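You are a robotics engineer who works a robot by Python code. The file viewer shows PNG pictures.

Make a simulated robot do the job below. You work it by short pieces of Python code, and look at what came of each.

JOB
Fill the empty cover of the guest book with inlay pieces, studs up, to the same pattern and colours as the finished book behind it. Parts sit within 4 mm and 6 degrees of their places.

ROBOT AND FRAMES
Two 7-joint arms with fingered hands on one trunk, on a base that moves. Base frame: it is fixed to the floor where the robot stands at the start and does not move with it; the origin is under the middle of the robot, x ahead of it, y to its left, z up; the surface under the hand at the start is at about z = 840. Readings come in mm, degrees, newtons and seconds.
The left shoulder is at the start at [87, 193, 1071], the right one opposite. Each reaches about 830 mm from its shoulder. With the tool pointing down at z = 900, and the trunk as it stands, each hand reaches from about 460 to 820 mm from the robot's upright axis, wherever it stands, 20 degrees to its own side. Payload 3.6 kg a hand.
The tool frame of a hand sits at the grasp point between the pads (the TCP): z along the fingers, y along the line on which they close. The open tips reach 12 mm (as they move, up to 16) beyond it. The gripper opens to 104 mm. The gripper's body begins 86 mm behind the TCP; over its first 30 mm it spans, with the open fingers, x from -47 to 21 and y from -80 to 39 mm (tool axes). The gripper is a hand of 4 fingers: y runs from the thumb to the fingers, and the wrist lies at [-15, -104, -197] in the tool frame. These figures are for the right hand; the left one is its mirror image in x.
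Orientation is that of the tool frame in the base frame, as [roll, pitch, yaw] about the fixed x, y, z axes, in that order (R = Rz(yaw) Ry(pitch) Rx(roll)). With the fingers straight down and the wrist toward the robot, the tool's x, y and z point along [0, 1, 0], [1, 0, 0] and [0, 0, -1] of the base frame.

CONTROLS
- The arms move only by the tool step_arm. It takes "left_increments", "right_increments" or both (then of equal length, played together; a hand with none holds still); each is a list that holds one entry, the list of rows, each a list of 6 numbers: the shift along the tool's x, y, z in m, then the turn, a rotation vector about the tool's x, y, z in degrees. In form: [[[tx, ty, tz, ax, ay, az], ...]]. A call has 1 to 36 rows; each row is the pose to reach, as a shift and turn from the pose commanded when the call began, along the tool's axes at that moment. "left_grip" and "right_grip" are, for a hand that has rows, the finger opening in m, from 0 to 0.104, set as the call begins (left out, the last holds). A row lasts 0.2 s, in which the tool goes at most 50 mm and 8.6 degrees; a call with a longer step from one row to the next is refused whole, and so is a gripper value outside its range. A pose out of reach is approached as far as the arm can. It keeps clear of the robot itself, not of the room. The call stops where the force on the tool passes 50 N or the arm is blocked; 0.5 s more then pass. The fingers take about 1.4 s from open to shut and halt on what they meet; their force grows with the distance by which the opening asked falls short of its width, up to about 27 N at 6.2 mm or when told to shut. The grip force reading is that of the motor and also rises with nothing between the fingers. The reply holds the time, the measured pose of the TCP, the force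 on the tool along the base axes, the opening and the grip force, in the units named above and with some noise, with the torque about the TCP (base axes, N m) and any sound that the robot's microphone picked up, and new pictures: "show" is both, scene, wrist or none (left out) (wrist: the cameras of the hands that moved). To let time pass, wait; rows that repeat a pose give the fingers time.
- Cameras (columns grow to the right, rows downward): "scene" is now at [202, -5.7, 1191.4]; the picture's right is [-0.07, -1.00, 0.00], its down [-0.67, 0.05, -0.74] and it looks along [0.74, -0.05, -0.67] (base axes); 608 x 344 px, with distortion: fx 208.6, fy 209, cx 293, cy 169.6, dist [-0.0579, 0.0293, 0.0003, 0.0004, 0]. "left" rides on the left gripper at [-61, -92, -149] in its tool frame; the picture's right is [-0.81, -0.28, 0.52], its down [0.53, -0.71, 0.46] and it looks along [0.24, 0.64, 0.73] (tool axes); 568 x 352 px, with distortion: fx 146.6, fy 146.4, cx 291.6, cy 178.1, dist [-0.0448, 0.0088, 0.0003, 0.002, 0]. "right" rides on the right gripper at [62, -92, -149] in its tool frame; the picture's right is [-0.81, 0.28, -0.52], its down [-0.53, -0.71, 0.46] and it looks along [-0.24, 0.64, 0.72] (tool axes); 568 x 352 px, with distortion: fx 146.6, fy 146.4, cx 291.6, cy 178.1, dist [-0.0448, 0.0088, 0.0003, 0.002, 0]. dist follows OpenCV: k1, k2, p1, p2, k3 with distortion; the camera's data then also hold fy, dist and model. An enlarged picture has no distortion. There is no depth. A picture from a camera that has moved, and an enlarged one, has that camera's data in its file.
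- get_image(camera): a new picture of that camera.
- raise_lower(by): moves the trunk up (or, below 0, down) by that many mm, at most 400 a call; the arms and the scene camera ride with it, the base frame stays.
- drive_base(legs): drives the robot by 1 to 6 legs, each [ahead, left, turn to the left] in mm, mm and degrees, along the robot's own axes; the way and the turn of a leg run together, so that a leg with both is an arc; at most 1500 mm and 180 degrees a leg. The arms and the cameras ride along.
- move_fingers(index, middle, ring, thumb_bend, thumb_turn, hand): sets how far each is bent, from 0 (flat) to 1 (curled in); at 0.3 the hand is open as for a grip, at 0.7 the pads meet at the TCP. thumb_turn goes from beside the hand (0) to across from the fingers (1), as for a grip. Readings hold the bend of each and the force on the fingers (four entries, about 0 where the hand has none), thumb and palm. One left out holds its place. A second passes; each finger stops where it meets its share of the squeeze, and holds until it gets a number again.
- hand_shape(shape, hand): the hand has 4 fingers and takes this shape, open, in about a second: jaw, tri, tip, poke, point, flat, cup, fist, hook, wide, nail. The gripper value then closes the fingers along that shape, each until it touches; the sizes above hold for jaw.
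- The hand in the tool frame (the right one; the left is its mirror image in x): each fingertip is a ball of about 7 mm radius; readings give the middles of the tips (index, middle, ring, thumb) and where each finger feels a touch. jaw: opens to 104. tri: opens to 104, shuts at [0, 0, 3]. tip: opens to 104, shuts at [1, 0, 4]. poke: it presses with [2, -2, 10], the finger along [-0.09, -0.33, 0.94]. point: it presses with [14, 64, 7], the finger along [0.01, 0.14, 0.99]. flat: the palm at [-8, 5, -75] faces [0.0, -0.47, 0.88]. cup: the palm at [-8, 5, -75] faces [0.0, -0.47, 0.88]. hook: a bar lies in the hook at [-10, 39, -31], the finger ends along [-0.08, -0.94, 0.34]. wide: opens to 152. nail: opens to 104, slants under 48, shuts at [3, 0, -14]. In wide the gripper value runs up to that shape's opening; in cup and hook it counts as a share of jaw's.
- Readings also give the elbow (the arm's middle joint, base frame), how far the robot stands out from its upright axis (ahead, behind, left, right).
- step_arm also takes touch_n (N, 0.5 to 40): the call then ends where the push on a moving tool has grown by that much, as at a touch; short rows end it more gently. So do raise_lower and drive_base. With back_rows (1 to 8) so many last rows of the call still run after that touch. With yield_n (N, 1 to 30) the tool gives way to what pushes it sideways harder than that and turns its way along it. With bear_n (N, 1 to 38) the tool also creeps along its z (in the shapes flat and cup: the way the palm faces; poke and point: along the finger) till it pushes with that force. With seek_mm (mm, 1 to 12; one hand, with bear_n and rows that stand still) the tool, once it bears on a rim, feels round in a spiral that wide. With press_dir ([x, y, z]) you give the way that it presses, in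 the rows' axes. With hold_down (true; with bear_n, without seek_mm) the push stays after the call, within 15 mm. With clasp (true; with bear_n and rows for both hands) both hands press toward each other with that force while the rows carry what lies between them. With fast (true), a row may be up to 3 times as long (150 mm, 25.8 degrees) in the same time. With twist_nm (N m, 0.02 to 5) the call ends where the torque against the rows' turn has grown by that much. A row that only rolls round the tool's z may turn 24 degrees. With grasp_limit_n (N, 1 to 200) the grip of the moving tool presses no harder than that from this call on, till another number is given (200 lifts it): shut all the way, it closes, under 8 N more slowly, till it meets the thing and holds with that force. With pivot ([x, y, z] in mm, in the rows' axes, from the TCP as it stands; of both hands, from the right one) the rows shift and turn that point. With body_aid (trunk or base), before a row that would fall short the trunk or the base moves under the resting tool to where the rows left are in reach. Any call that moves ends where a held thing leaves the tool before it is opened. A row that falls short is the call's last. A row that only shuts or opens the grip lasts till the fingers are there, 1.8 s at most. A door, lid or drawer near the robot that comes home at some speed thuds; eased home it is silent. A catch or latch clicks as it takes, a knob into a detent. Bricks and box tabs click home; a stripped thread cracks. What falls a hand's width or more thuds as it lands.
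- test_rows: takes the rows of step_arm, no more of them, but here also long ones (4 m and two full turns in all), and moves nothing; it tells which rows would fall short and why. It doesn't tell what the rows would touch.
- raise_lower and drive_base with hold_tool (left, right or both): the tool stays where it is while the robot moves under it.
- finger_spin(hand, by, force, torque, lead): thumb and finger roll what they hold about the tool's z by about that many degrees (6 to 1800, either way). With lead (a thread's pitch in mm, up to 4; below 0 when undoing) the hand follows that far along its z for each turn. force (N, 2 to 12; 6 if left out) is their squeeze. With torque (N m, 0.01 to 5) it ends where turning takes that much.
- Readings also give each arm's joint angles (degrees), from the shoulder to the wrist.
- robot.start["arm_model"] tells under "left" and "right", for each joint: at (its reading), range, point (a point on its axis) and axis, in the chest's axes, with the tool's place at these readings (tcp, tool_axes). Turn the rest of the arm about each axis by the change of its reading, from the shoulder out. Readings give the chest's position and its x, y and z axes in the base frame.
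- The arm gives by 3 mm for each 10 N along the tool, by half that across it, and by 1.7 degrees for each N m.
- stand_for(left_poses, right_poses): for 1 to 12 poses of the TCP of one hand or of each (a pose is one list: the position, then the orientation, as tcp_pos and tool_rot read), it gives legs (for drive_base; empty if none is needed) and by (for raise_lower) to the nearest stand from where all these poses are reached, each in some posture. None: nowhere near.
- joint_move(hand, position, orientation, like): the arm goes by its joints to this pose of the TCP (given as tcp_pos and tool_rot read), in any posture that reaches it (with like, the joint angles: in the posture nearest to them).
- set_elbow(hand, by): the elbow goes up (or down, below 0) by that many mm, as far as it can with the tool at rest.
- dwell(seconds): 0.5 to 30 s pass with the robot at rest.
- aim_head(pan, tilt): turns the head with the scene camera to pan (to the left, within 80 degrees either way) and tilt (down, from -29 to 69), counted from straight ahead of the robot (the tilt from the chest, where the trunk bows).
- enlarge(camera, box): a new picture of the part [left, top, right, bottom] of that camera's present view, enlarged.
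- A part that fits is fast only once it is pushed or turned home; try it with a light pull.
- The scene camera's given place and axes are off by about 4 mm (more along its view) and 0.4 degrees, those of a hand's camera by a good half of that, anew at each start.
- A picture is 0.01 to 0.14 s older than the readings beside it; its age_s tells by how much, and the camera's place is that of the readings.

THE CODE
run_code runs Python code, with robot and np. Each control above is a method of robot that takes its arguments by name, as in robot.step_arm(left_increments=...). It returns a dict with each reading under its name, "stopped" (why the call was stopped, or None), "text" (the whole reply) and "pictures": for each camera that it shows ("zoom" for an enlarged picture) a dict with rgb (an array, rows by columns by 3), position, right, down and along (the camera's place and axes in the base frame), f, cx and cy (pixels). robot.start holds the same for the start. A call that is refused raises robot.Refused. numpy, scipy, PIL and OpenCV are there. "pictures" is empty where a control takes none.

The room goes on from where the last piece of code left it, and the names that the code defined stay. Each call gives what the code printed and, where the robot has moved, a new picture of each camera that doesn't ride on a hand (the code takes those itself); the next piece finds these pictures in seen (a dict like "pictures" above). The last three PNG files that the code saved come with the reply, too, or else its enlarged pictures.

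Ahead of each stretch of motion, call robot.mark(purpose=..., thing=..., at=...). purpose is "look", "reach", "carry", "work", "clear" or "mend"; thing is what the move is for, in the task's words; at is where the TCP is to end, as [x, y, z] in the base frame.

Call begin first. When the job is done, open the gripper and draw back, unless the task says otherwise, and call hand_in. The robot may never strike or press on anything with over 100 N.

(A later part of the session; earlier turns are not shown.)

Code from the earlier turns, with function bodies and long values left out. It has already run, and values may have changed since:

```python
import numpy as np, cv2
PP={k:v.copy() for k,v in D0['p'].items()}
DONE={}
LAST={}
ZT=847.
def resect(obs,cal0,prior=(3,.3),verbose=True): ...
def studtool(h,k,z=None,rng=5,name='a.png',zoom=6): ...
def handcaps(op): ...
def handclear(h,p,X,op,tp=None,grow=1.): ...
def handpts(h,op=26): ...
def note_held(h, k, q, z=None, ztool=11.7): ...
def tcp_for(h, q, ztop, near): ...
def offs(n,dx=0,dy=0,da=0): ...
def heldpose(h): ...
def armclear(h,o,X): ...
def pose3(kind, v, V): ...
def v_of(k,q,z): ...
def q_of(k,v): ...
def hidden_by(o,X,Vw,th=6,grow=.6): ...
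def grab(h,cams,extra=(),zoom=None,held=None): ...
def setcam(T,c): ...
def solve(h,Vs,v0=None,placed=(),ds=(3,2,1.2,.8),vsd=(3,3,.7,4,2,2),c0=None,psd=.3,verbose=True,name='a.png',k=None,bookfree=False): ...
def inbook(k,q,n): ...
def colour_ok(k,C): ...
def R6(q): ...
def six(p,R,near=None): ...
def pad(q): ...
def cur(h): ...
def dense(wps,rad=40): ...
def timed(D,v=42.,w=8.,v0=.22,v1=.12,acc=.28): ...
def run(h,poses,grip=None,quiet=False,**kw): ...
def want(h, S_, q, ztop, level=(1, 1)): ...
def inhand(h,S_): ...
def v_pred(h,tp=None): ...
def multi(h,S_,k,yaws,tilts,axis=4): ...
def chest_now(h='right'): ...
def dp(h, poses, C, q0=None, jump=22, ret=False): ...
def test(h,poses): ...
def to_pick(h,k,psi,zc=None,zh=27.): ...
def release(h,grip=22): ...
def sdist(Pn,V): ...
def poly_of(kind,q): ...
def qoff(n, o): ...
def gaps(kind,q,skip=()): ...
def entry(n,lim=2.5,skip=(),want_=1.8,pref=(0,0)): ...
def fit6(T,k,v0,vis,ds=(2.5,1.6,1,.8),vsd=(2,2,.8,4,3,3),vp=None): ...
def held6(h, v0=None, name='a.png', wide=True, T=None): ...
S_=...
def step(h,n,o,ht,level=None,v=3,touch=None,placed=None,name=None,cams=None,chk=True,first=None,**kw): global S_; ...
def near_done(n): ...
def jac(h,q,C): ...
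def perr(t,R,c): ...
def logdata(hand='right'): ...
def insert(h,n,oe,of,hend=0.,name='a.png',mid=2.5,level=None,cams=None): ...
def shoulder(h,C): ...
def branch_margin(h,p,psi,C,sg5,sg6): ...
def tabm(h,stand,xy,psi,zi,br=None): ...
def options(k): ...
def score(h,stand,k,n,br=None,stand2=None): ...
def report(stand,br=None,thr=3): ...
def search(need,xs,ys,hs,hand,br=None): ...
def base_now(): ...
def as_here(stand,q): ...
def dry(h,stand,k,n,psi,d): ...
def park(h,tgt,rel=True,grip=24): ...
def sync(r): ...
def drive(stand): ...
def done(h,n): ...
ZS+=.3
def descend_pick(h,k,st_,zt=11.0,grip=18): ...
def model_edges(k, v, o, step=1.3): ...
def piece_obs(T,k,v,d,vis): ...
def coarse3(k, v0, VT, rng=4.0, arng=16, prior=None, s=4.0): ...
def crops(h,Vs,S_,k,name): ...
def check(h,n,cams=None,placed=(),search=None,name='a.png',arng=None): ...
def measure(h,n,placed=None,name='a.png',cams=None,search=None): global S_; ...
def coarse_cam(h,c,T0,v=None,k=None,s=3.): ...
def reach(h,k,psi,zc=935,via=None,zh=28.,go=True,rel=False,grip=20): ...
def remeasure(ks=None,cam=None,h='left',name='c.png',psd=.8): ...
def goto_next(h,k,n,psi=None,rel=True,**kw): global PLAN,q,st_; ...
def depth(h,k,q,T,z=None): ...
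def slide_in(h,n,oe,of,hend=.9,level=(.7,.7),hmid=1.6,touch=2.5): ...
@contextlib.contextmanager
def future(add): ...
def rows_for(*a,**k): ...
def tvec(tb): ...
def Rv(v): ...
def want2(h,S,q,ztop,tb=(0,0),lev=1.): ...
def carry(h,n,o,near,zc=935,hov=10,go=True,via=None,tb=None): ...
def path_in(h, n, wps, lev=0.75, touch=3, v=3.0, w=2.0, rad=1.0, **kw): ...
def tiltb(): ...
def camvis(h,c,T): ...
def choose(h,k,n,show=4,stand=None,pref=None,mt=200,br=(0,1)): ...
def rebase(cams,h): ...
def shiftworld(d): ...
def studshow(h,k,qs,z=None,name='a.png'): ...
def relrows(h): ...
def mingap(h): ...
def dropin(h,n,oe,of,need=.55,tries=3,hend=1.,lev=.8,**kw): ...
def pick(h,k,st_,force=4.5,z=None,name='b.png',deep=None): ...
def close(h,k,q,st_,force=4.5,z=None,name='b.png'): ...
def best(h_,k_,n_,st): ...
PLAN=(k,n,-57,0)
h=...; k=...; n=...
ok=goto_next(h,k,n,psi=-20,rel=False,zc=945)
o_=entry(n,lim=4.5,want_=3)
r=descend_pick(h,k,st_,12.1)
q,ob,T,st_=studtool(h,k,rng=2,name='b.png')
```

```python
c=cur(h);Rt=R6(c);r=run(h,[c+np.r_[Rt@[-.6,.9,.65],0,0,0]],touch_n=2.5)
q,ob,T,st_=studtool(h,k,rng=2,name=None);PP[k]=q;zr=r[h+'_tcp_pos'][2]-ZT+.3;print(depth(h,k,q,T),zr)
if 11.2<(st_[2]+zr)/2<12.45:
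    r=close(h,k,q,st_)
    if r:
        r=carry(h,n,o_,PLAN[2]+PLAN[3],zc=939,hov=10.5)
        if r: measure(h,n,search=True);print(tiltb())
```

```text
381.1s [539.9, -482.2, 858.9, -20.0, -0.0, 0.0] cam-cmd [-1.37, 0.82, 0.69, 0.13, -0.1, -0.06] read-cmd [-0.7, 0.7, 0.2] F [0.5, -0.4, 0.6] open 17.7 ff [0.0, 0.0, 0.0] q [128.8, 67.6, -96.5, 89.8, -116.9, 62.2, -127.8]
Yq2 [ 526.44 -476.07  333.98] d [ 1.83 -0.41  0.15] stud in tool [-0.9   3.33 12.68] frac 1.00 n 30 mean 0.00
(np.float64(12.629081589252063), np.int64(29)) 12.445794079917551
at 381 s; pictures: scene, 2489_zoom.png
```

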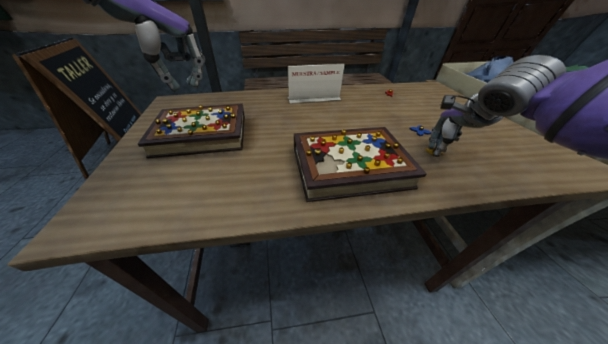

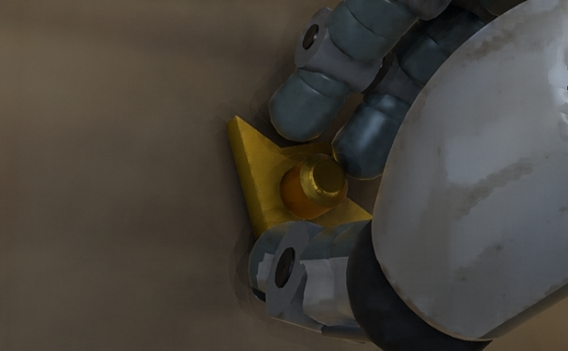

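```python
c=cur(h);Rt=R6(c);r=run(h,[c+np.r_[Rt@[-.5,.8,.75],0,0,0]],touch_n=2.5)
q,ob,T,st_=studtool(h,k,rng=2,name=None);PP[k]=q;zr=r[h+'_tcp_pos'][2]-ZT+.3;print(depth(h,k,q,T),zr)
if 11.0<(st_[2]+zr)/2<12.4:
    r=close(h,k,q,st_)
    if r:
        r=carry(h,n,o_,PLAN[2]+PLAN[3],zc=939,hov=10.5)
        if r: measure(h,n,search=True);print(tiltb())
```

```text
381.6s [540.5, -482.9, 858.2, -20.0, -0.0, 0.0] cam-cmd [-1.29, 1.32, 1.07, 0.09, -0.18, -0.07] read-cmd [-1.9, 1.0, -0.6] F [0.2, -0.2, 1.4] open 17.7 ff [0.0, 0.5, 0.1] q [128.7, 67.5, -96.5, 89.3, -116.9, 61.9, -128.0] | right_touch: [None, [-6.4, 13.7, 11.6], None, None]
Yq2 [ 526.43 -475.52  333.9 ] d [-0.01  0.55 -0.08] stud in tool [-0.4   2.41 12.31] frac 0.94 n 30 mean 0.00
(np.float64(11.76111695889826), np.int64(30)) 10.945794079917551
383.0s [540.5, -482.9, 858.2, -20.0, -0.0, 0.0] cam-cmd [-1.39, 1.28, 1.29, 0.08, -0.19, -0.08] read-cmd [-2.0, 1.0, -0.3] F [-0.3, -0.4, 1.2] open 0.4 ff [2.0, 3.8, 3.7] q [128.7, 67.5, -96.5, 89.4, -116.9, 62.0, -128.0] | right_mean force: [-0.1, 0.04, 0.95] | right_touch: [[3.5, 1.4, 3.3], [-6.4, 4.6, 5.9], None, [-2.0, -5.9, 2.6]]
held Yq2 [-0.03  2.07 11.8 ] -6.18
  in hand Yq2 [ 0.32  1.56 11.8 ] dyaw -6.18 normal in tool [-0.2  0.1] fit 0/0
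held Yq2 [-0.03  2.07 11.8 ] -6.18
carry Yq2 qNL [ 428.1 -163.5  913.5  -32.2    0.     0. ] 18 rows {'hand': [('book', 11.6), ('K2', 26.1), ('K1', 26.2)], 'piece': [('book', 5.0), ('Wh2', 19.5), ('K1', 19.6)]} every row is in reach
387.0s [428.1, -163.5, 913.5, -32.2, 0.0, 0.0] cam-cmd [-0.3, -1.56, 0.63, -0.03, 0.08, -0.07] read-cmd [-0.3, -0.3, -0.8] F [0.5, -0.3, -0.4] open 1.2 ff [2.0, 4.1, 4.5] q [143.7, 30.8, -101.3, 116.4, -108.8, 99.3, -62.5] | right_touch: [[4.5, 0.3, 4.1], [-6.2, 5.5, 4.2], None, [-0.3, -6.5, 3.0]]
  fit right 35/39 scene 42/72 left 40/52 sd [0.35, 0.19, 0.3, 0.82, 0.84, 1.0] in tool [-1.51, -0.48, 11.39] -3.43 tcp-cmd [-2.14, -1.4, -0.22]
  => off [-3.61 -4.24  2.49] height 10.66 tilt [ 0.74 -0.49]
  gaps {'L1': -3.26, 'S1': 4.35, 'Wh2': 0.58} neighbours moved {}
[ 0.68 -0.57]
at 387 s; pictures: scene, b.png, a.png
```

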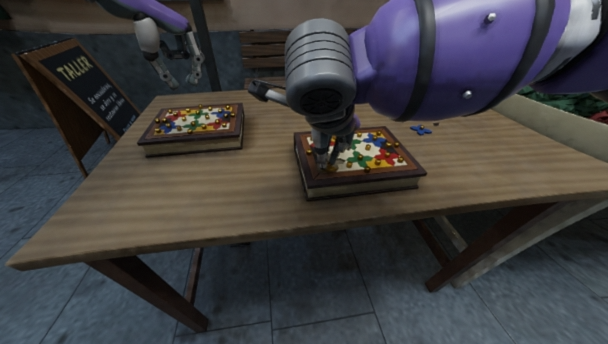

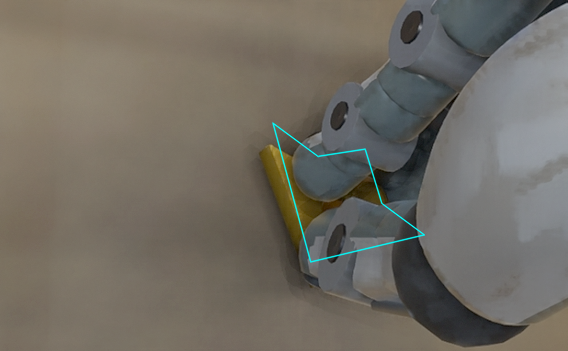

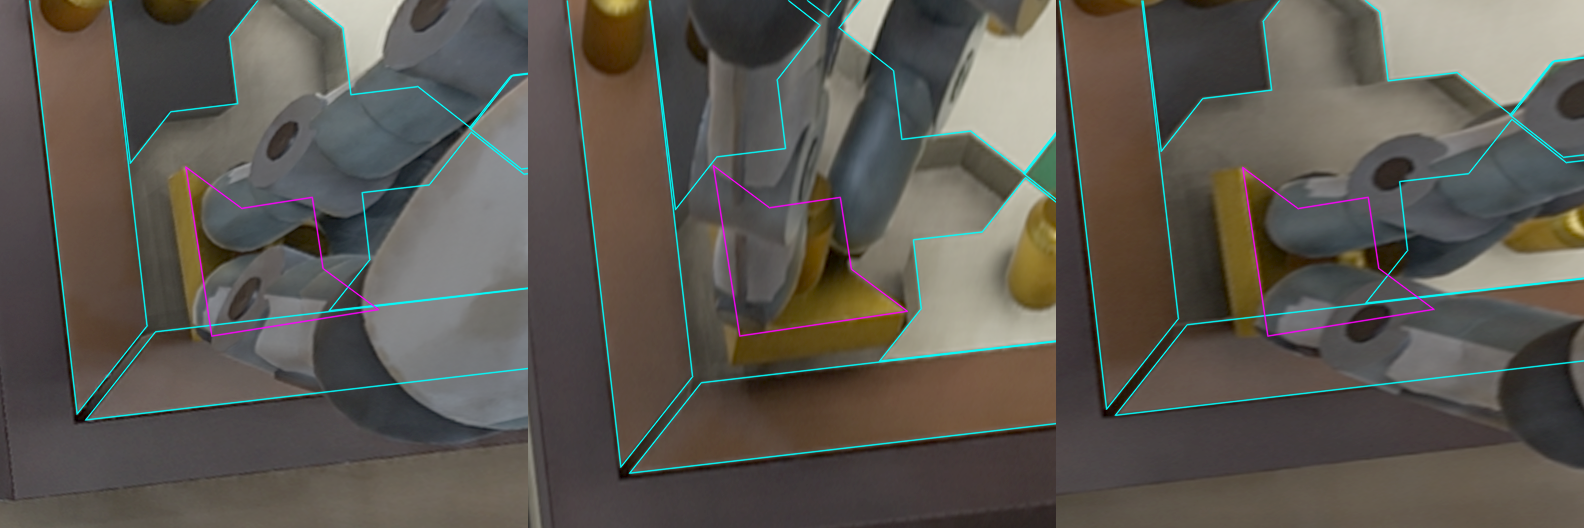

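```python
path_in(h,n,[(1.5,-2.1,0,7.6)],lev=0,v=2.6,touch=2.5,name=None)
if mingap(h)>.9:
    o=S_['off'];m=(o+np.array([1.5,-2.1,0]))/2
    path_in(h,n,[(*m,3.3),(-.1,-.3,0,1.9),(-1.0,1.2,0,1.1)],lev=0,v=2.2,touch=3,rad=.7);print(tiltb())
```

```text
move [4.88, 2.66, -3.06, -2.49, 0.02, 0.03] 4 rows
388.1s [432.8, -161.3, 910.4, -34.8, 0.0, 0.0] cam-cmd [-1.08, 2.34, 1.01, 0.23, -0.06, -0.13] read-cmd [-1.0, 2.0, 0.9] F [0.5, -0.1, -0.4] open 1.2 ff [1.8, 4.2, 4.4] q [143.1, 29.1, -101.4, 114.1, -108.5, 100.1, -61.0] | right_touch: [[4.0, 0.8, 3.7], [-6.2, 5.9, 3.9], None, [-1.0, -6.3, 3.2]]
  fit right 32/32 scene 49/64 left 37/40 sd [0.4, 0.2, 0.32, 0.9, 0.9, 1.11] in tool [-1.38, -0.57, 11.05] -3.78 tcp-cmd [-2.23, 0.22, 0.45]
  => off [ 1.61 -0.35 -0.05] height 8.62 tilt [0.89 0.25]
  gaps {'L1': 2.41, 'S1': 1.29, 'Wh2': 3.78, 'K2': 0.84} neighbours moved {}
at 388 s; pictures: scene, a.png
```

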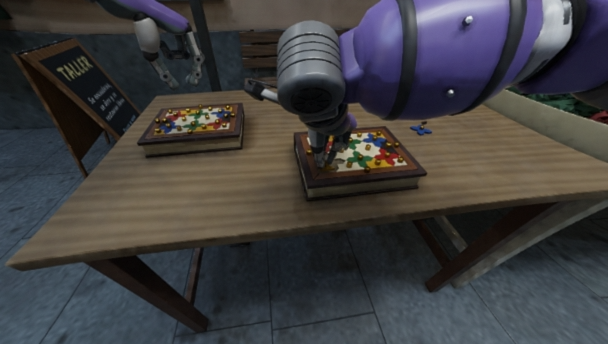

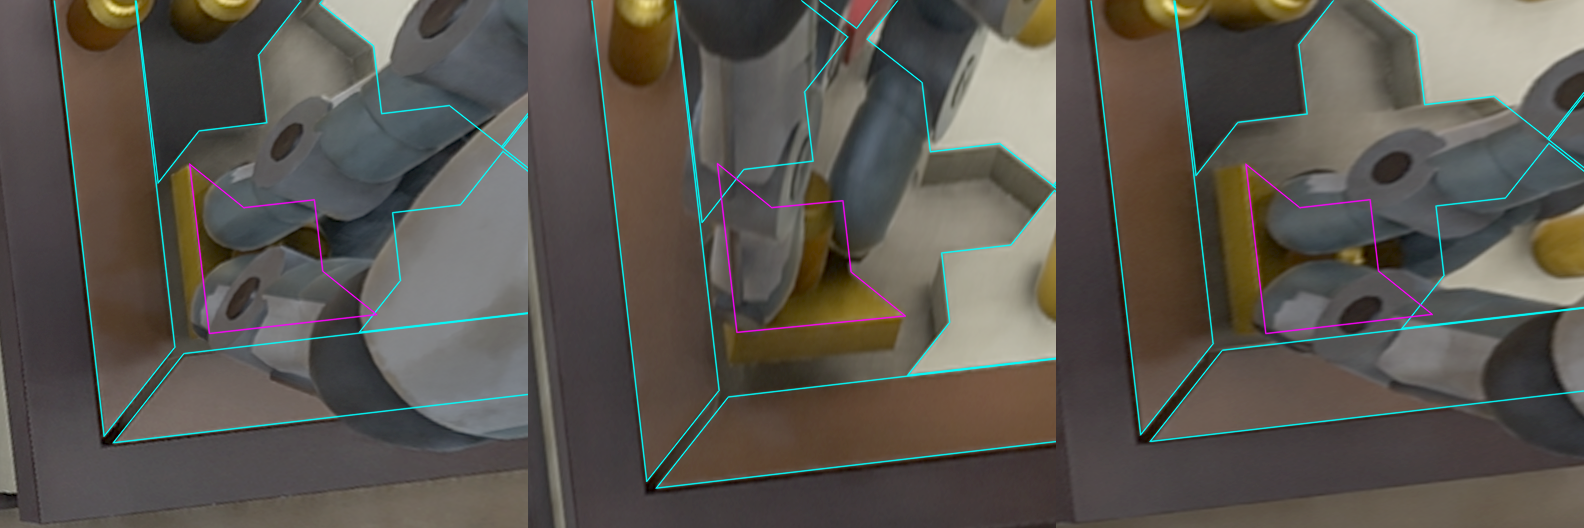

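```python
path_in(h,n,[(1.2,-1.5,0,7.),(1.,-1.5,0,3.3),(-.2,-.1,0,1.9),(-1.0,1.3,0,1.0)],lev=0,v=2.2,touch=3,rad=.7);print(tiltb())
```

```text
move [-2.78, 1.34, -7.62, 0.05, 0.0, -0.0] 6 rows
389.6s [430.1, -159.9, 902.8, -34.7, 0.0, 0.0] cam-cmd [-1.01, 1.16, 1.19, 0.14, -0.1, -0.12] read-cmd [0.1, 0.6, -0.5] F [0.4, -0.2, 1.1] open 1.8 ff [2.7, 5.2, 4.6] q [142.4, 29.0, -101.9, 114.9, -109.2, 99.9, -60.0] | right_touch: [[3.3, 1.0, 3.8], [-5.8, 4.8, 3.4], None, [-1.0, -6.6, 3.8]]
  fit right 14/14 scene 26/32 left 16/19 sd [0.45, 0.31, 0.4, 1.28, 1.41, 1.43] in tool [-1.26, -0.24, 11.04] -3.22 tcp-cmd [-1.96, -0.69, 0.46]
  => off [-0.5   0.23  0.53] height 1.02 tilt [-0.73 -0.6 ]
  gaps {'L1': 0.24, 'S1': 0.54, 'Wh2': 3.49, 'K2': 1.98} neighbours moved {}
[-0.79 -0.51]
at 390 s; pictures: scene, a.png
```

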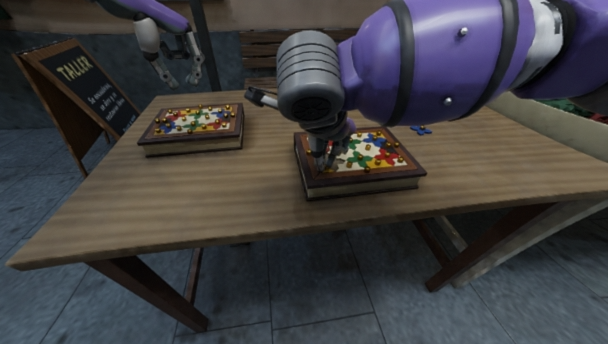

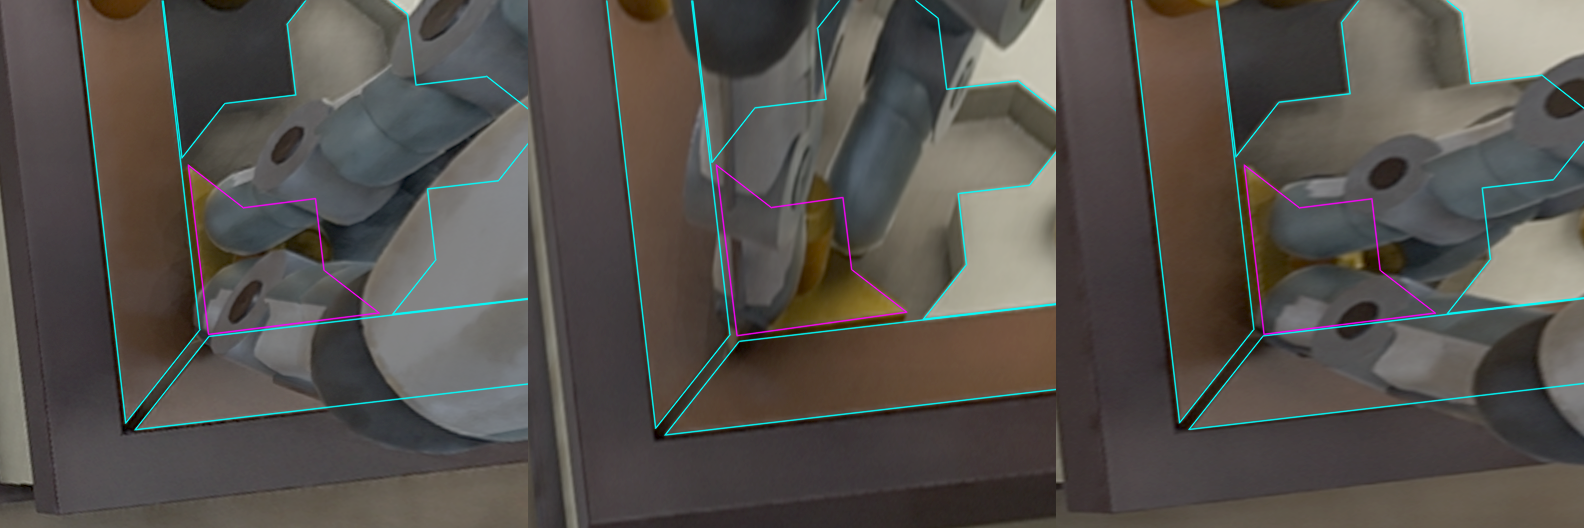

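```python
done(h,n);k='B2';n='cNL';a,d=choose(h,k,n,show=4);print(dry(h,base_now(),k,n,a,d))
ok=goto_next(h,k,n,zc=939,grip=18);print(ok,PLAN);o_=entry(n)
```

```text
B2 cNL score 52.3 psi -30 turn 35 margin 20 ('book', 104.1) ('K2', 5.3)
   B2 cNL score 51.9 psi -35 turn 35 margin 18 ('book', 103.3) ('Yq2', 5.1)
   B2 cNL score 48.6 psi -25 turn 35 margin 18 ('book', 105.4) ('K2', 4.2)
   B2 cNL score 47.8 psi -25 turn -55 margin 14 ('book', 105.4) ('Wh2', 5.5)
every row is in reach
   B2 cNL score 52.3 psi -30 turn 35 margin 20 ('book', 104.1) ('K2', 5.3)
   B2 cNL score 51.9 psi -35 turn 35 margin 18 ('book', 103.3) ('Yq2', 5.1)
   B2 cNL score 48.6 psi -25 turn 35 margin 18 ('book', 105.4) ('K2', 4.2)
reach B2 18 rows [('Yq2', 9.5), ('book', 13.9), ('K2', 18.7)] every row is in reach
394.4s [649.8, -499.3, 875.0, -30.0, 0.0, 0.0] cam-cmd [2.18, 1.9, 2.81, 0.34, 0.01, 0.15] read-cmd [1.6, 0.9, 1.8] F [-0.7, 0.2, 0.4] open 18.9 ff [0.0, 0.0, 0.0] q [129.4, 41.2, -98.8, 43.7, -106.7, 59.1, -138.9]
B2 [ 650.88 -496.71   62.07] d [1.1  2.63 0.2 ] stud in tool [ 0.14 -1.23 30.81] frac 1.00 n 92 mean -0.04
  placed: far [0.2, -0.6, -0.1]; right [0.0, -0.8, 0.0]; near [-0.1, -0.7, 0.0]; qFR [0.8, -1.0, -0.1]; qNR [-0.6, -0.9, 0.3]; cFR [1.5, -1.1, -0.1]; hFR [0.9, -1.5, 0.0]; hNR [-0.7, -1.2, 0.0]; hR [1.7, -0.8, 0.3] fit 84/162; left [0.7, 0.4, -0.1]; cNR [-0.8, -0.7, -0.9]; sR [-0.4, -1.4, 0.6]; cFM [0.0, -1.7, -1.9]; cNM [-0.1, -1.5, 0.2]; hFL [1.0, -2.1, -0.0]; sL [-0.8, -1.8, 0.3]; qFL [1.0, 0.8, -0.0]; hNL [-0.7, -1.9, -0.0]; hL [-0.3, 1.2, -0.3]; cFL [0.9, 0.3, 1.5]; qNL [-0.7, -1.1, 0.0] moved [-0.2, -1.3, -0.5]
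True ('B2', 'cNL', np.float64(-30.0), 35)
entry cNL [-0.62 -0.75 -0.  ] {'wall': 16.43, 'L1': 0.28, 'S1': 1.89, 'G2': 1.63, 'St1': 0.28, 'Wh2': 0.7, 'K2': 0.84, 'R2': 2.38, 'Yq2': 0.29}
at 394 s; pictures: scene, b.png, c.png
```

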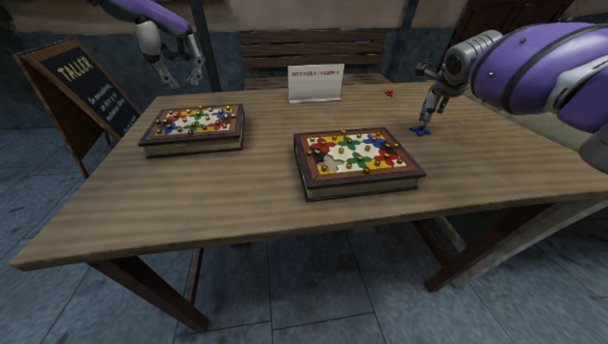

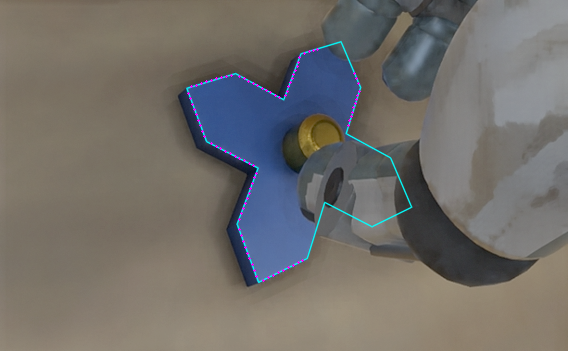

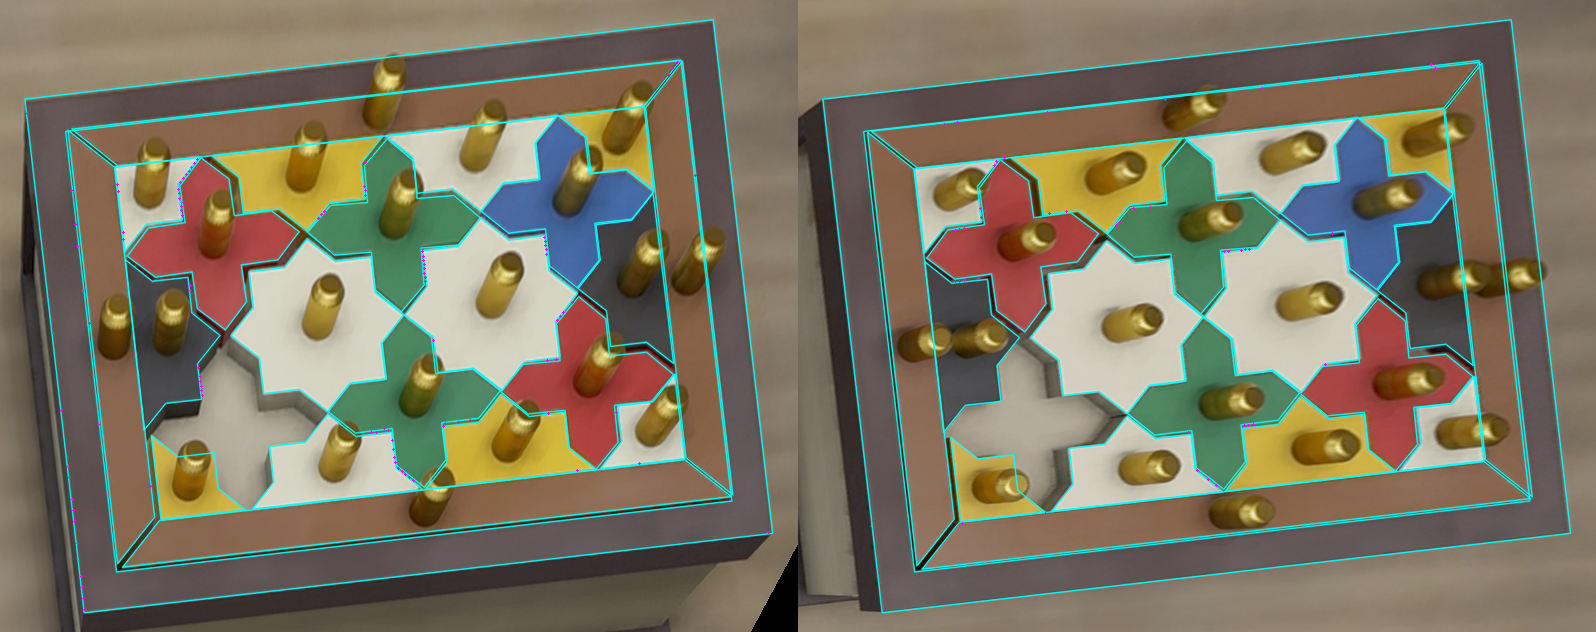

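```python
r=pick(h,k,st_)
if r:
    o_=np.array([-.3,-.8,0]);r=carry(h,n,o_,PLAN[2]+PLAN[3],zc=942,hov=14.5,tb=(0,9))
    if r: measure(h,n,search=True);print(tiltb())
```

```text
396.2s [648.2, -497.8, 856.5, -29.9, -0.0, 0.0] cam-cmd [-0.31, 1.66, 2.17, 0.27, 0.05, 0.09] read-cmd [1.1, 0.8, 0.7] F [0.2, -0.3, 0.7] open 19.0 ff [0.0, 0.0, 0.1] q [127.8, 42.6, -99.3, 46.6, -108.0, 57.6, -136.3] | stopped in row 6 (right hand): the force on the tool changed by as much as was asked; the commanded pose now lies on the row's line, as far along as the tool got
B2 [ 651.11 -496.99   62.1 ] d [ 0.24 -0.28  0.03] stud in tool [ 0.88  3.29 12.05] frac 0.95 n 57 mean -0.01
  z cam 12.1 read 10.8 vision 11.4 (55) -> 11.5
397.5s [648.2, -497.8, 856.8, -29.9, -0.0, 0.0] cam-cmd [-0.21, 1.63, 2.22, 0.27, 0.03, 0.05] read-cmd [1.2, 0.8, 0.8] F [-0.5, 0.2, 0.9] open 4.7 ff [2.0, 2.5, 3.3] q [127.8, 42.6, -99.3, 46.7, -108.0, 57.6, -136.2] | right_mean force: [0.13, 0.03, 0.64] | right_touch: [[3.5, 7.6, 3.6], [-4.5, 6.0, 4.4], None, [1.1, -5.3, 5.0]]
held B2 [ 0.98  3.   11.8 ] 91.74
  in hand B2 [ 1.62  1.73 11.64] dyaw 89.59 normal in tool [-0.4 -0.3] fit 59/60
carry B2 cNL [ 450.3 -181.9  917.4    7.    -1.     8.9] 19 rows {'hand': [('Yq2', 16.1), ('book', 17.7), ('K2', 18.5)], 'piece': [('Yq2', 5.4), ('Wh2', 8.4), ('book', 11.1)]} every row is in reach
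401.7s [450.3, -181.9, 917.4, 7.0, -1.0, 8.9] cam-cmd [-0.5, 1.95, 2.22, -0.11, 0.09, 0.29] read-cmd [0.9, 0.7, 0.9] F [-0.4, 0.0, 0.9] open 5.4 ff [2.4, 2.1, 3.7] q [138.8, 43.4, -95.3, 110.5, -103.6, 77.9, -115.3] | right_touch: [[5.8, 6.9, 4.2], [-4.7, 6.2, 4.2], None, [1.2, -3.4, 3.7]]
  fit right 67/87 scene 90/141 left 105/137 sd [0.11, 0.11, 0.13, 0.27, 0.28, 0.34] in tool [2.24, 1.57, 10.61] 90.42 tcp-cmd [-0.77, -0.12, 0.82]
  => off [-0.98  0.36  0.76] height 17.03 tilt [-0.37  9.33]
  gaps {'L1': -0.07, 'S1': 0.78, 'G2': 2.72, 'St1': 0.4, 'Wh2': 0.5, 'K2': 1.18, 'R2': 3.02, 'Yq2': -0.89} neighbours moved {}
[0.7  9.31]
at 402 s; pictures: scene, b.png, a.png
```

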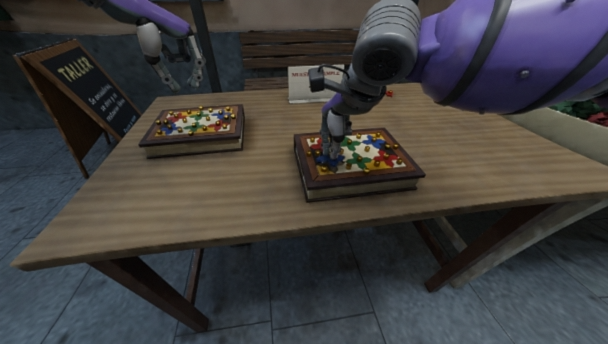

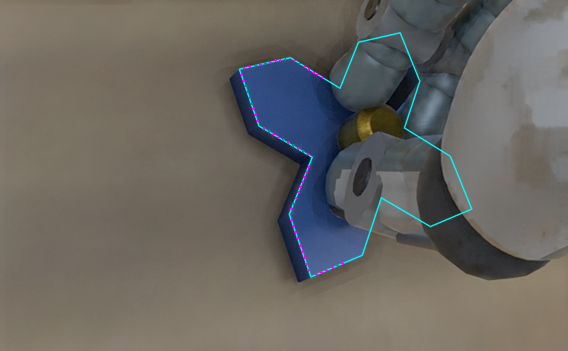

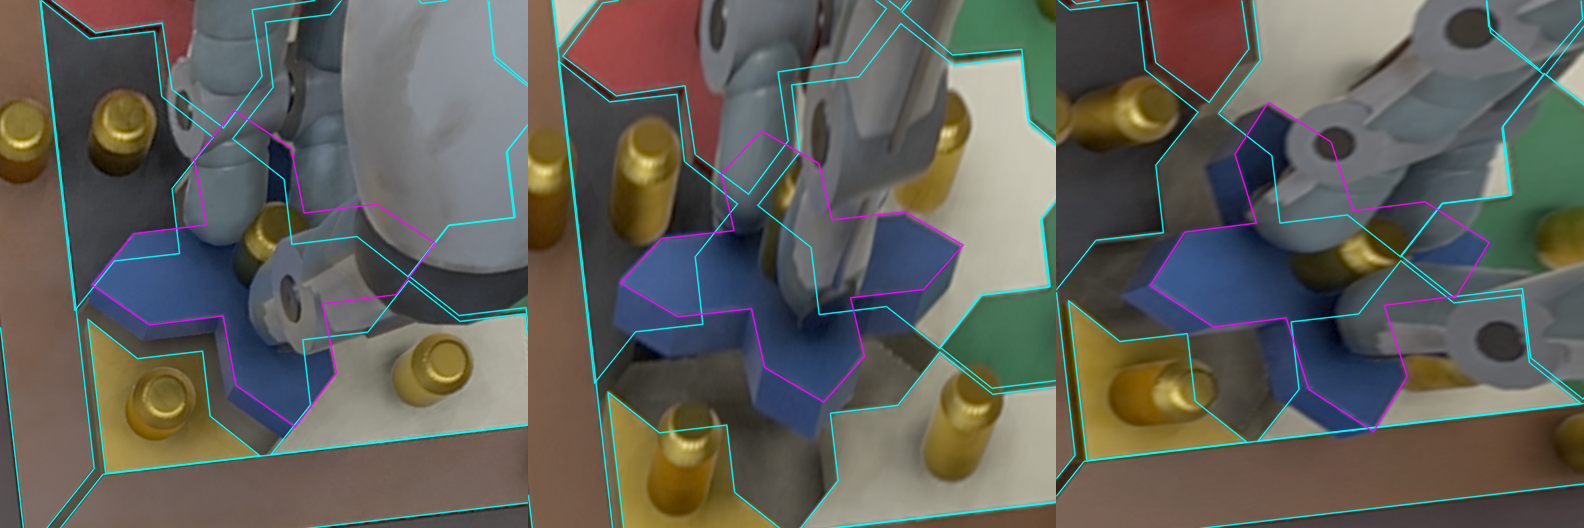

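```python
path_in(h,n,[(-.9,-.9,0,13,.3,9.3),(-.9,-1.,0,8.2,.3,9.3)],v=3,w=1.5,touch=2.5);print(tiltb())
```

```text
move [0.19, -1.25, -8.81, -0.75, -0.4, -0.05] 4 rows
403.0s [450.5, -182.6, 909.3, 6.2, -1.4, 9.0] cam-cmd [-0.53, -0.4, 1.8, 0.22, -0.06, -0.26] read-cmd [0.3, -0.7, 1.0] F [-0.2, -0.2, -0.8] open 4.0 ff [3.3, 2.7, 3.4] q [138.0, 43.6, -96.0, 111.1, -105.5, 77.5, -114.2] | right_touch: [[4.7, 6.7, 4.0], [-4.1, 6.4, 4.4], None, [1.0, -4.5, 4.7]]
  fit right 56/88 scene 87/135 left 83/123 sd [0.11, 0.11, 0.13, 0.27, 0.3, 0.36] in tool [2.33, 1.14, 10.76] 89.63 tcp-cmd [-0.1, -1.28, 0.45]
  => off [-0.74 -2.16 -0.59] height 7.75 tilt [0.47 9.73]
  gaps {'L1': 0.16, 'S1': 3.29, 'G2': 0.72, 'St1': -0.05, 'Wh2': 0.18, 'K2': 0.78, 'R2': 3.18, 'Yq2': 0.65} neighbours moved {}
[1.58 9.61]
at 403 s; pictures: scene, a.png
```

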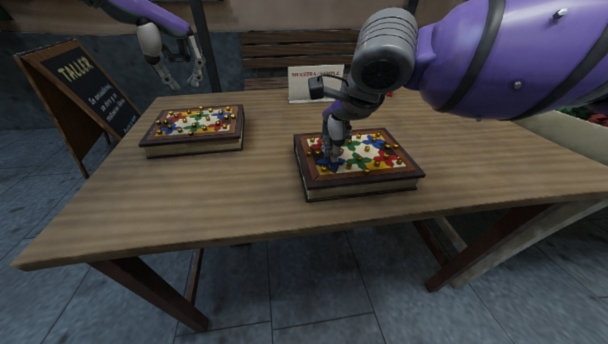

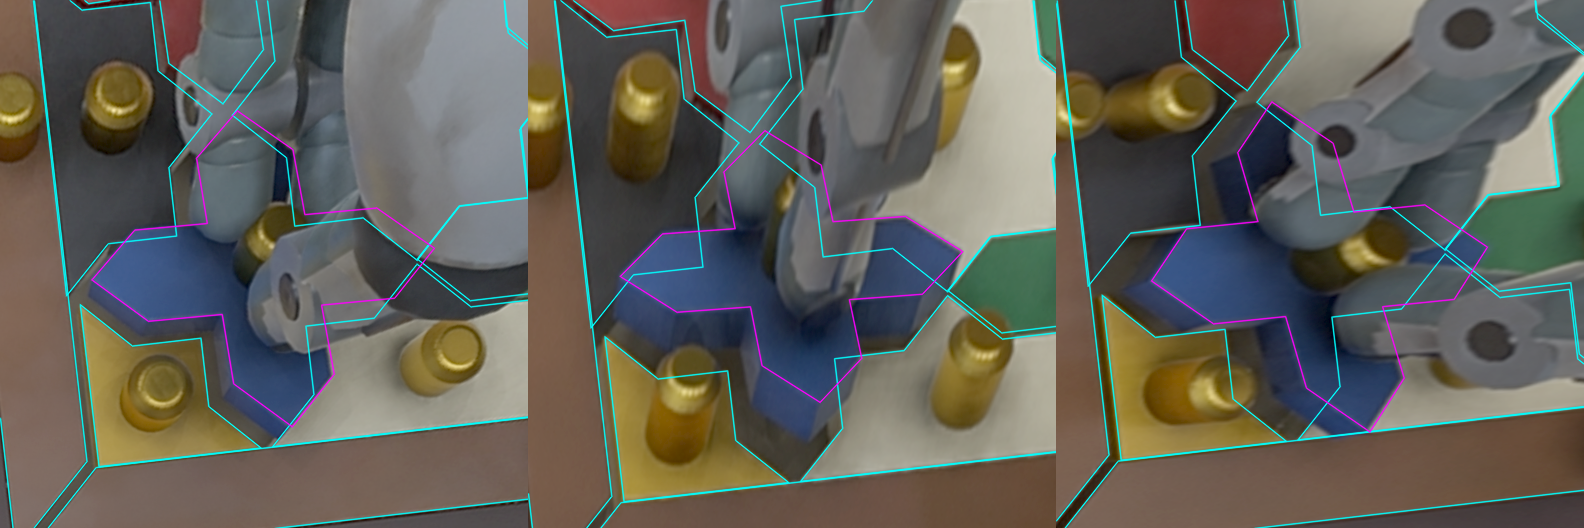

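```python
t_=tiltb();path_in(h,n,[(-.8,-1.4,-.2,7.2,t_[0]*.7,t_[1]),(-.6,-1.3,0,6.1,t_[0]*.5,t_[1]),(1.9,-1.3,0,5.9,t_[0]*.5,t_[1])],v=1.5,w=1.2,touch=3.,rad=.5);print(tiltb())
print({p_:inbook(p_,q_,DONE[p_]).round(2) for p_,q_ in S_['p'].items() if p_ in('St1','Wh2','K2','Yq2')})
```

```text
move [2.53, 1.29, -1.82, 0.6, -0.78, -0.11] 4 rows
404.0s [453.1, -181.3, 907.5, 6.8, -2.2, 8.9] cam-cmd [-2.48, -1.51, 1.71, 0.04, -0.14, -0.1] read-cmd [-0.5, -1.0, 0.6] F [-0.6, -0.4, 0.7] open 3.6 ff [3.5, 2.9, 3.5] q [137.9, 43.0, -96.3, 110.7, -105.8, 77.8, -114.7] | right_touch: [[5.4, 6.8, 3.4], [-3.8, 5.5, 3.4], None, [0.8, -3.7, 4.4]]
  fit right 55/88 scene 77/132 left 83/112 sd [0.12, 0.11, 0.14, 0.27, 0.33, 0.38] in tool [2.33, 1.05, 11.1] 87.84 tcp-cmd [-1.66, -1.85, 0.21]
  => off [ 0.12 -1.72 -1.98] height 5.33 tilt [-0.57  9.48]
  gaps {'L1': 1.04, 'S1': 2.87, 'G2': 0.98, 'St1': -0.36, 'Wh2': 0.57, 'K2': -0.62, 'R2': 2.78, 'Yq2': 0.48} neighbours moved {}
[0.52 9.49]
{'St1': array([-0.47, -1.95,  0.12]), 'Wh2': array([-0.68, -1.9 ,  0.12]), 'K2': array([-0.15,  1.19, -0.2 ]), 'Yq2': array([-0.71, -1.07,  0.04])}
at 404 s; pictures: scene, a.png
```

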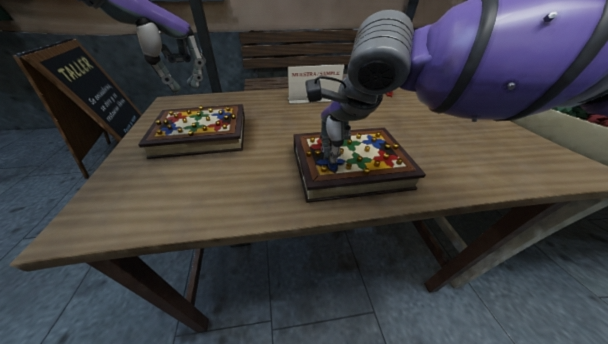

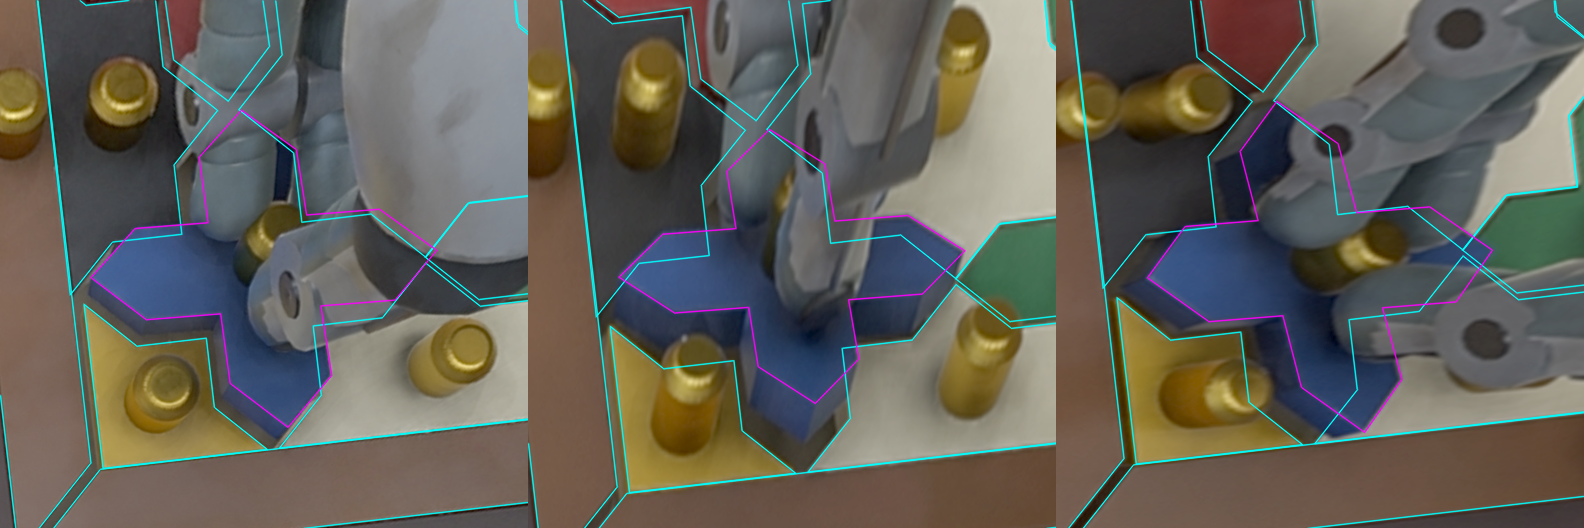

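```python
t_=tiltb();path_in(h,n,[(2.0,-1.4,0,5.6,*t_)],v=1.3,w=1.2,touch=3.5,rad=.5);print(tiltb())
print({p_:inbook(p_,q_,DONE[p_]).round(2) for p_,q_ in S_['p'].items() if p_ in('St1','Wh2','K2','Yq2')})
```

```text
move [1.9, 0.5, 0.26, 1.98, 0.02, -0.05] 3 rows
404.8s [455.0, -180.8, 907.7, 8.8, -2.2, 8.8] cam-cmd [-0.46, -2.15, 1.79, -0.28, 0.06, -0.1] read-cmd [-0.5, -0.4, 1.4] F [0.2, 0.3, 0.6] open 3.4 ff [3.4, 2.9, 3.6] q [137.6, 43.1, -95.9, 110.0, -105.3, 76.8, -116.9] | right_touch: [[5.3, 7.1, 3.5], [-4.2, 4.7, 3.7], None, [2.3, -4.7, 3.9]]
  fit right 61/91 scene 76/133 left 82/120 sd [0.12, 0.11, 0.14, 0.28, 0.33, 0.39] in tool [2.22, 0.96, 11.11] 88.3 tcp-cmd [-0.82, -1.4, 0.86]
  => off [ 2.82 -1.12  0.01] height 6.26 tilt [-0.87  9.4 ]
  gaps {'L1': 3.72, 'S1': 2.26, 'G2': 3.01, 'St1': -3.16, 'Wh2': 1.36, 'K2': -2.59, 'R2': -0.32, 'Yq2': 0.66} neighbours moved {'R2': [0.4, -0.1, -1.0]}
[0.21 9.43]
{'St1': array([-0.79, -1.85,  0.26]), 'Wh2': array([-0.68, -1.92,  0.07]), 'K2': array([-0.18,  1.28,  0.04]), 'Yq2': array([-0.72, -1.1 ,  0.07])}
at 405 s; pictures: scene, a.png
```

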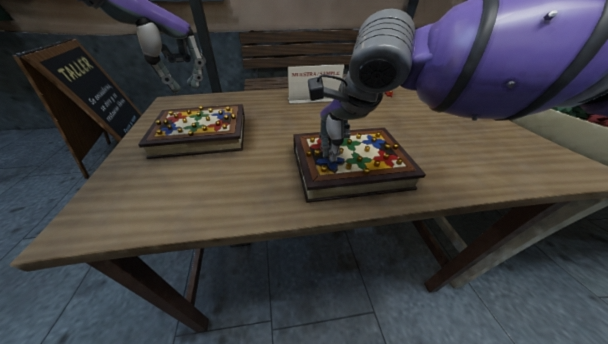

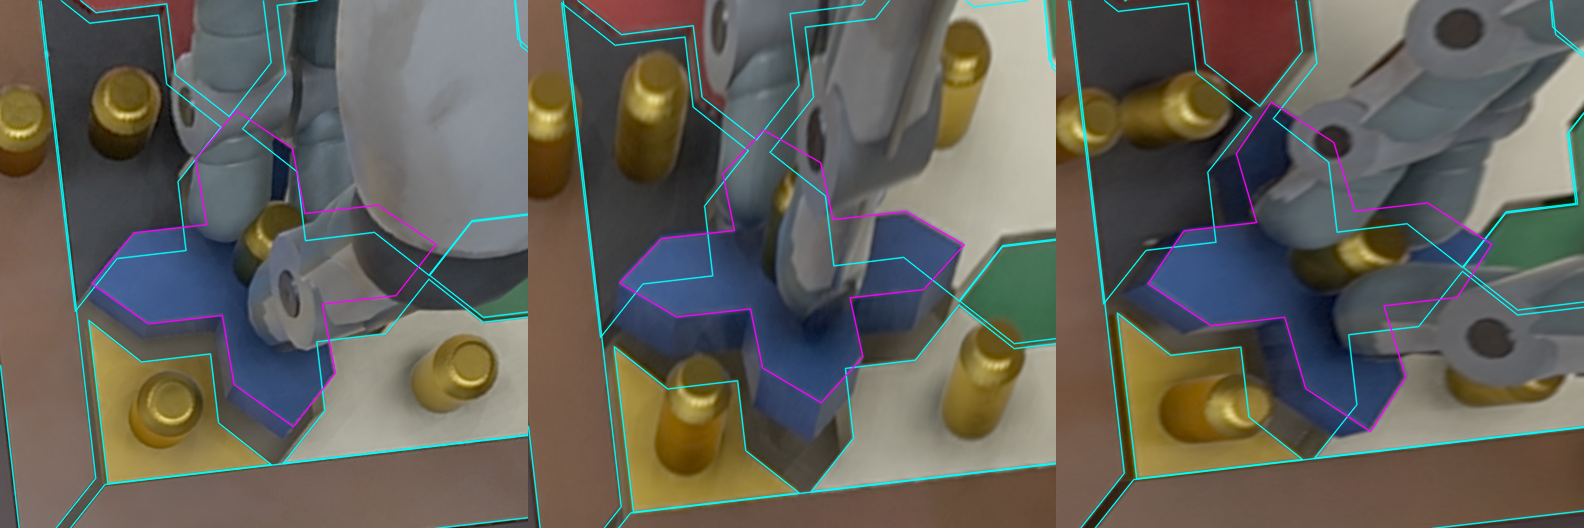

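```python
PP['St1']=qoff('sL',(1.1,-1.8,0));PP['K2']=qoff('hL',(1.2,1.2,0));measure(h,n)
print({p_:inbook(p_,q_,DONE[p_]).round(2) for p_,q_ in S_['p'].items() if p_ in('St1','Wh2','K2','Yq2','R2')})
for p_ in('St1','K2'): print(p_,[(ob['cam'],int((abs(r_)<.3).sum()),int(ob['nv'])) for ob,r_ in zip(S_['obs'],S_['res']) if ob['key']==p_])
```

```text
fit right 60/91 scene 76/133 left 85/120 sd [0.12, 0.11, 0.14, 0.29, 0.34, 0.4] in tool [2.23, 0.99, 11.16] 88.37 tcp-cmd [-0.82, -1.39, 0.84]
  => off [ 2.84 -1.11  0.08] height 6.19 tilt [-0.75  9.44]
  gaps {'L1': 3.74, 'S1': 2.24, 'G2': 3.06, 'St1': -1.17, 'Wh2': 1.34, 'K2': -1.02, 'R2': -0.37, 'Yq2': 0.67} neighbours moved {'R2': [0.3, -0.1, -1.0]}
{'St1': array([ 1.25, -1.89, -0.19]), 'Wh2': array([-0.68, -1.92,  0.08]), 'K2': array([1.21, 1.27, 0.05]), 'R2': array([1.24, 0.23, 0.51]), 'Yq2': array([-0.72, -1.09,  0.08])}
St1 [('scene', 35, 35), ('left', 55, 55)]
K2 [('right', 33, 67), ('scene', 34, 54), ('left', 36, 73)]
at 405 s; pictures: a.png
```

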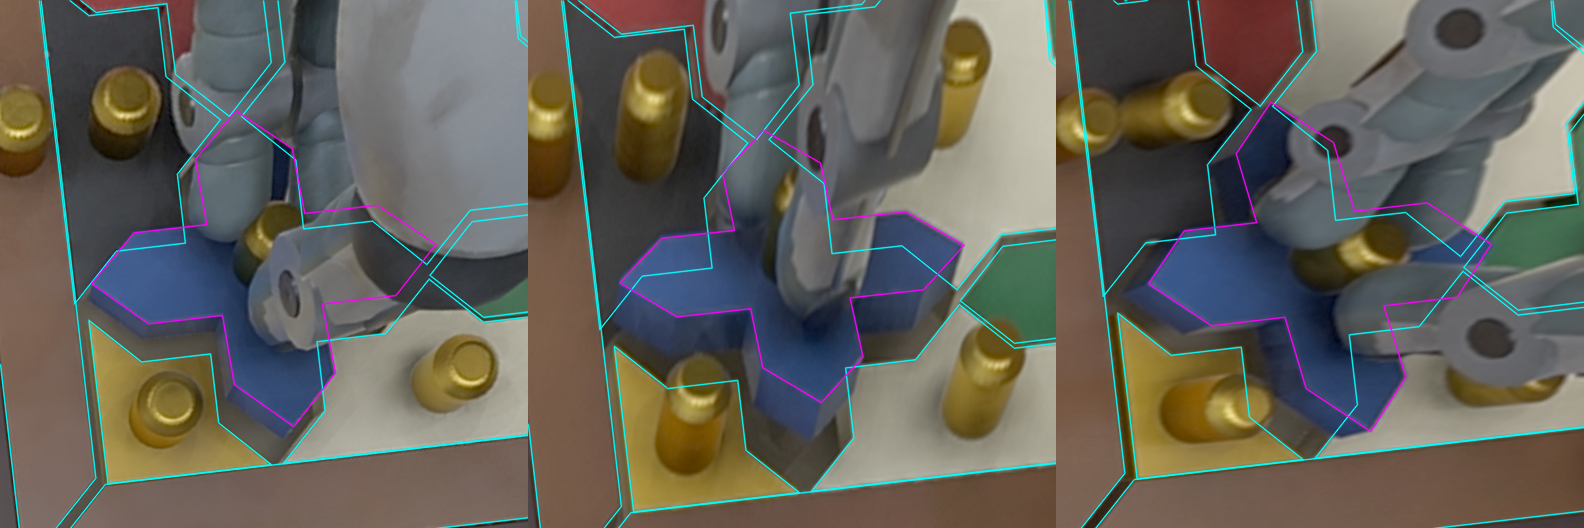

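```python
for p_ in('St1','K2','R2'): PP[p_]=S_['p'][p_].copy()
r=path_in(h,n,[(1.9,-1.4,0,5.3,.2,8.6),(1.5,-1.4,0,4.0,.2,6.8)],v=1.3,w=1.3,touch=3.,rad=.4);print(tiltb())
if not r['stopped'] and S_['v'][2]-ZS<4.9 and -2.4<S_['off'][1]<-.55:
    r=path_in(h,n,[(.9,-1.3,0,2.6,.1,3.6),(.4,-1.,0,1.2,0,.9)],v=1.5,w=1.6,touch=3.5,rad=.5);print(tiltb())
```

```text
move [-1.82, -0.47, -2.16, -0.11, 0.17, -2.66] 4 rows
405.9s [453.1, -181.3, 905.6, 8.7, -2.0, 6.1] cam-cmd [-0.23, -0.29, 0.54, -0.02, 0.18, -0.14] read-cmd [0.2, 0.9, 0.3] F [-0.7, -0.6, 0.4] open 5.9 ff [2.5, 2.4, 3.8] q [137.2, 44.3, -96.3, 113.0, -108.8, 75.8, -114.5] | right_touch: [[4.9, 5.7, 2.9], [-3.7, 5.2, 3.3], None, [1.8, -5.1, 4.3]]
  fit right 58/69 scene 74/100 left 64/76 sd [0.12, 0.11, 0.14, 0.27, 0.33, 0.37] in tool [2.29, 0.95, 10.39] 89.52 tcp-cmd [-0.68, -0.69, -0.18]
  => off [ 1.74 -0.63  1.44] height 3.75 tilt [-0.29  5.99]
  gaps {'L1': 2.65, 'S1': 1.77, 'G2': 3.15, 'St1': -0.42, 'Wh2': 1.29, 'K2': 0.36, 'R2': 0.42, 'Yq2': 0.47} neighbours moved {'G2': [-0.3, -0.4, 0.2]}
[0.4  5.99]
  move [-2.27, -0.54, -2.55, -1.52, 0.2, -5.05] 5 rows
407.2s [450.9, -181.9, 903.0, 7.2, -1.8, 1.1] cam-cmd [0.4, -0.15, 3.12, -0.14, -0.05, 0.05] read-cmd [0.2, 0.2, 2.0] F [0.6, -0.6, 0.5] open 4.9 ff [2.8, 2.2, 3.3] q [137.1, 45.5, -96.9, 117.8, -115.4, 76.2, -108.5] | right_touch: [[5.4, 6.4, 4.8], [-3.8, 5.5, 5.0], None, [0.2, -4.6, 3.6]]
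  fit right 54/54 scene 63/70 left 65/75 sd [0.12, 0.11, 0.15, 0.27, 0.35, 0.43] in tool [2.5, 1.23, 10.61] 91.21 tcp-cmd [-0.35, -1.16, 1.92]
  => off [ 0.9  -1.33  1.57] height 3.07 tilt [0.93 0.64]
  gaps {'L1': 1.81, 'S1': 2.47, 'G2': 2.11, 'St1': 0.37, 'Wh2': 0.55, 'K2': 1.25, 'R2': 1.27, 'Yq2': 1.17} neighbours moved {}
[1.   0.53]
at 407 s; pictures: scene, a.png
```

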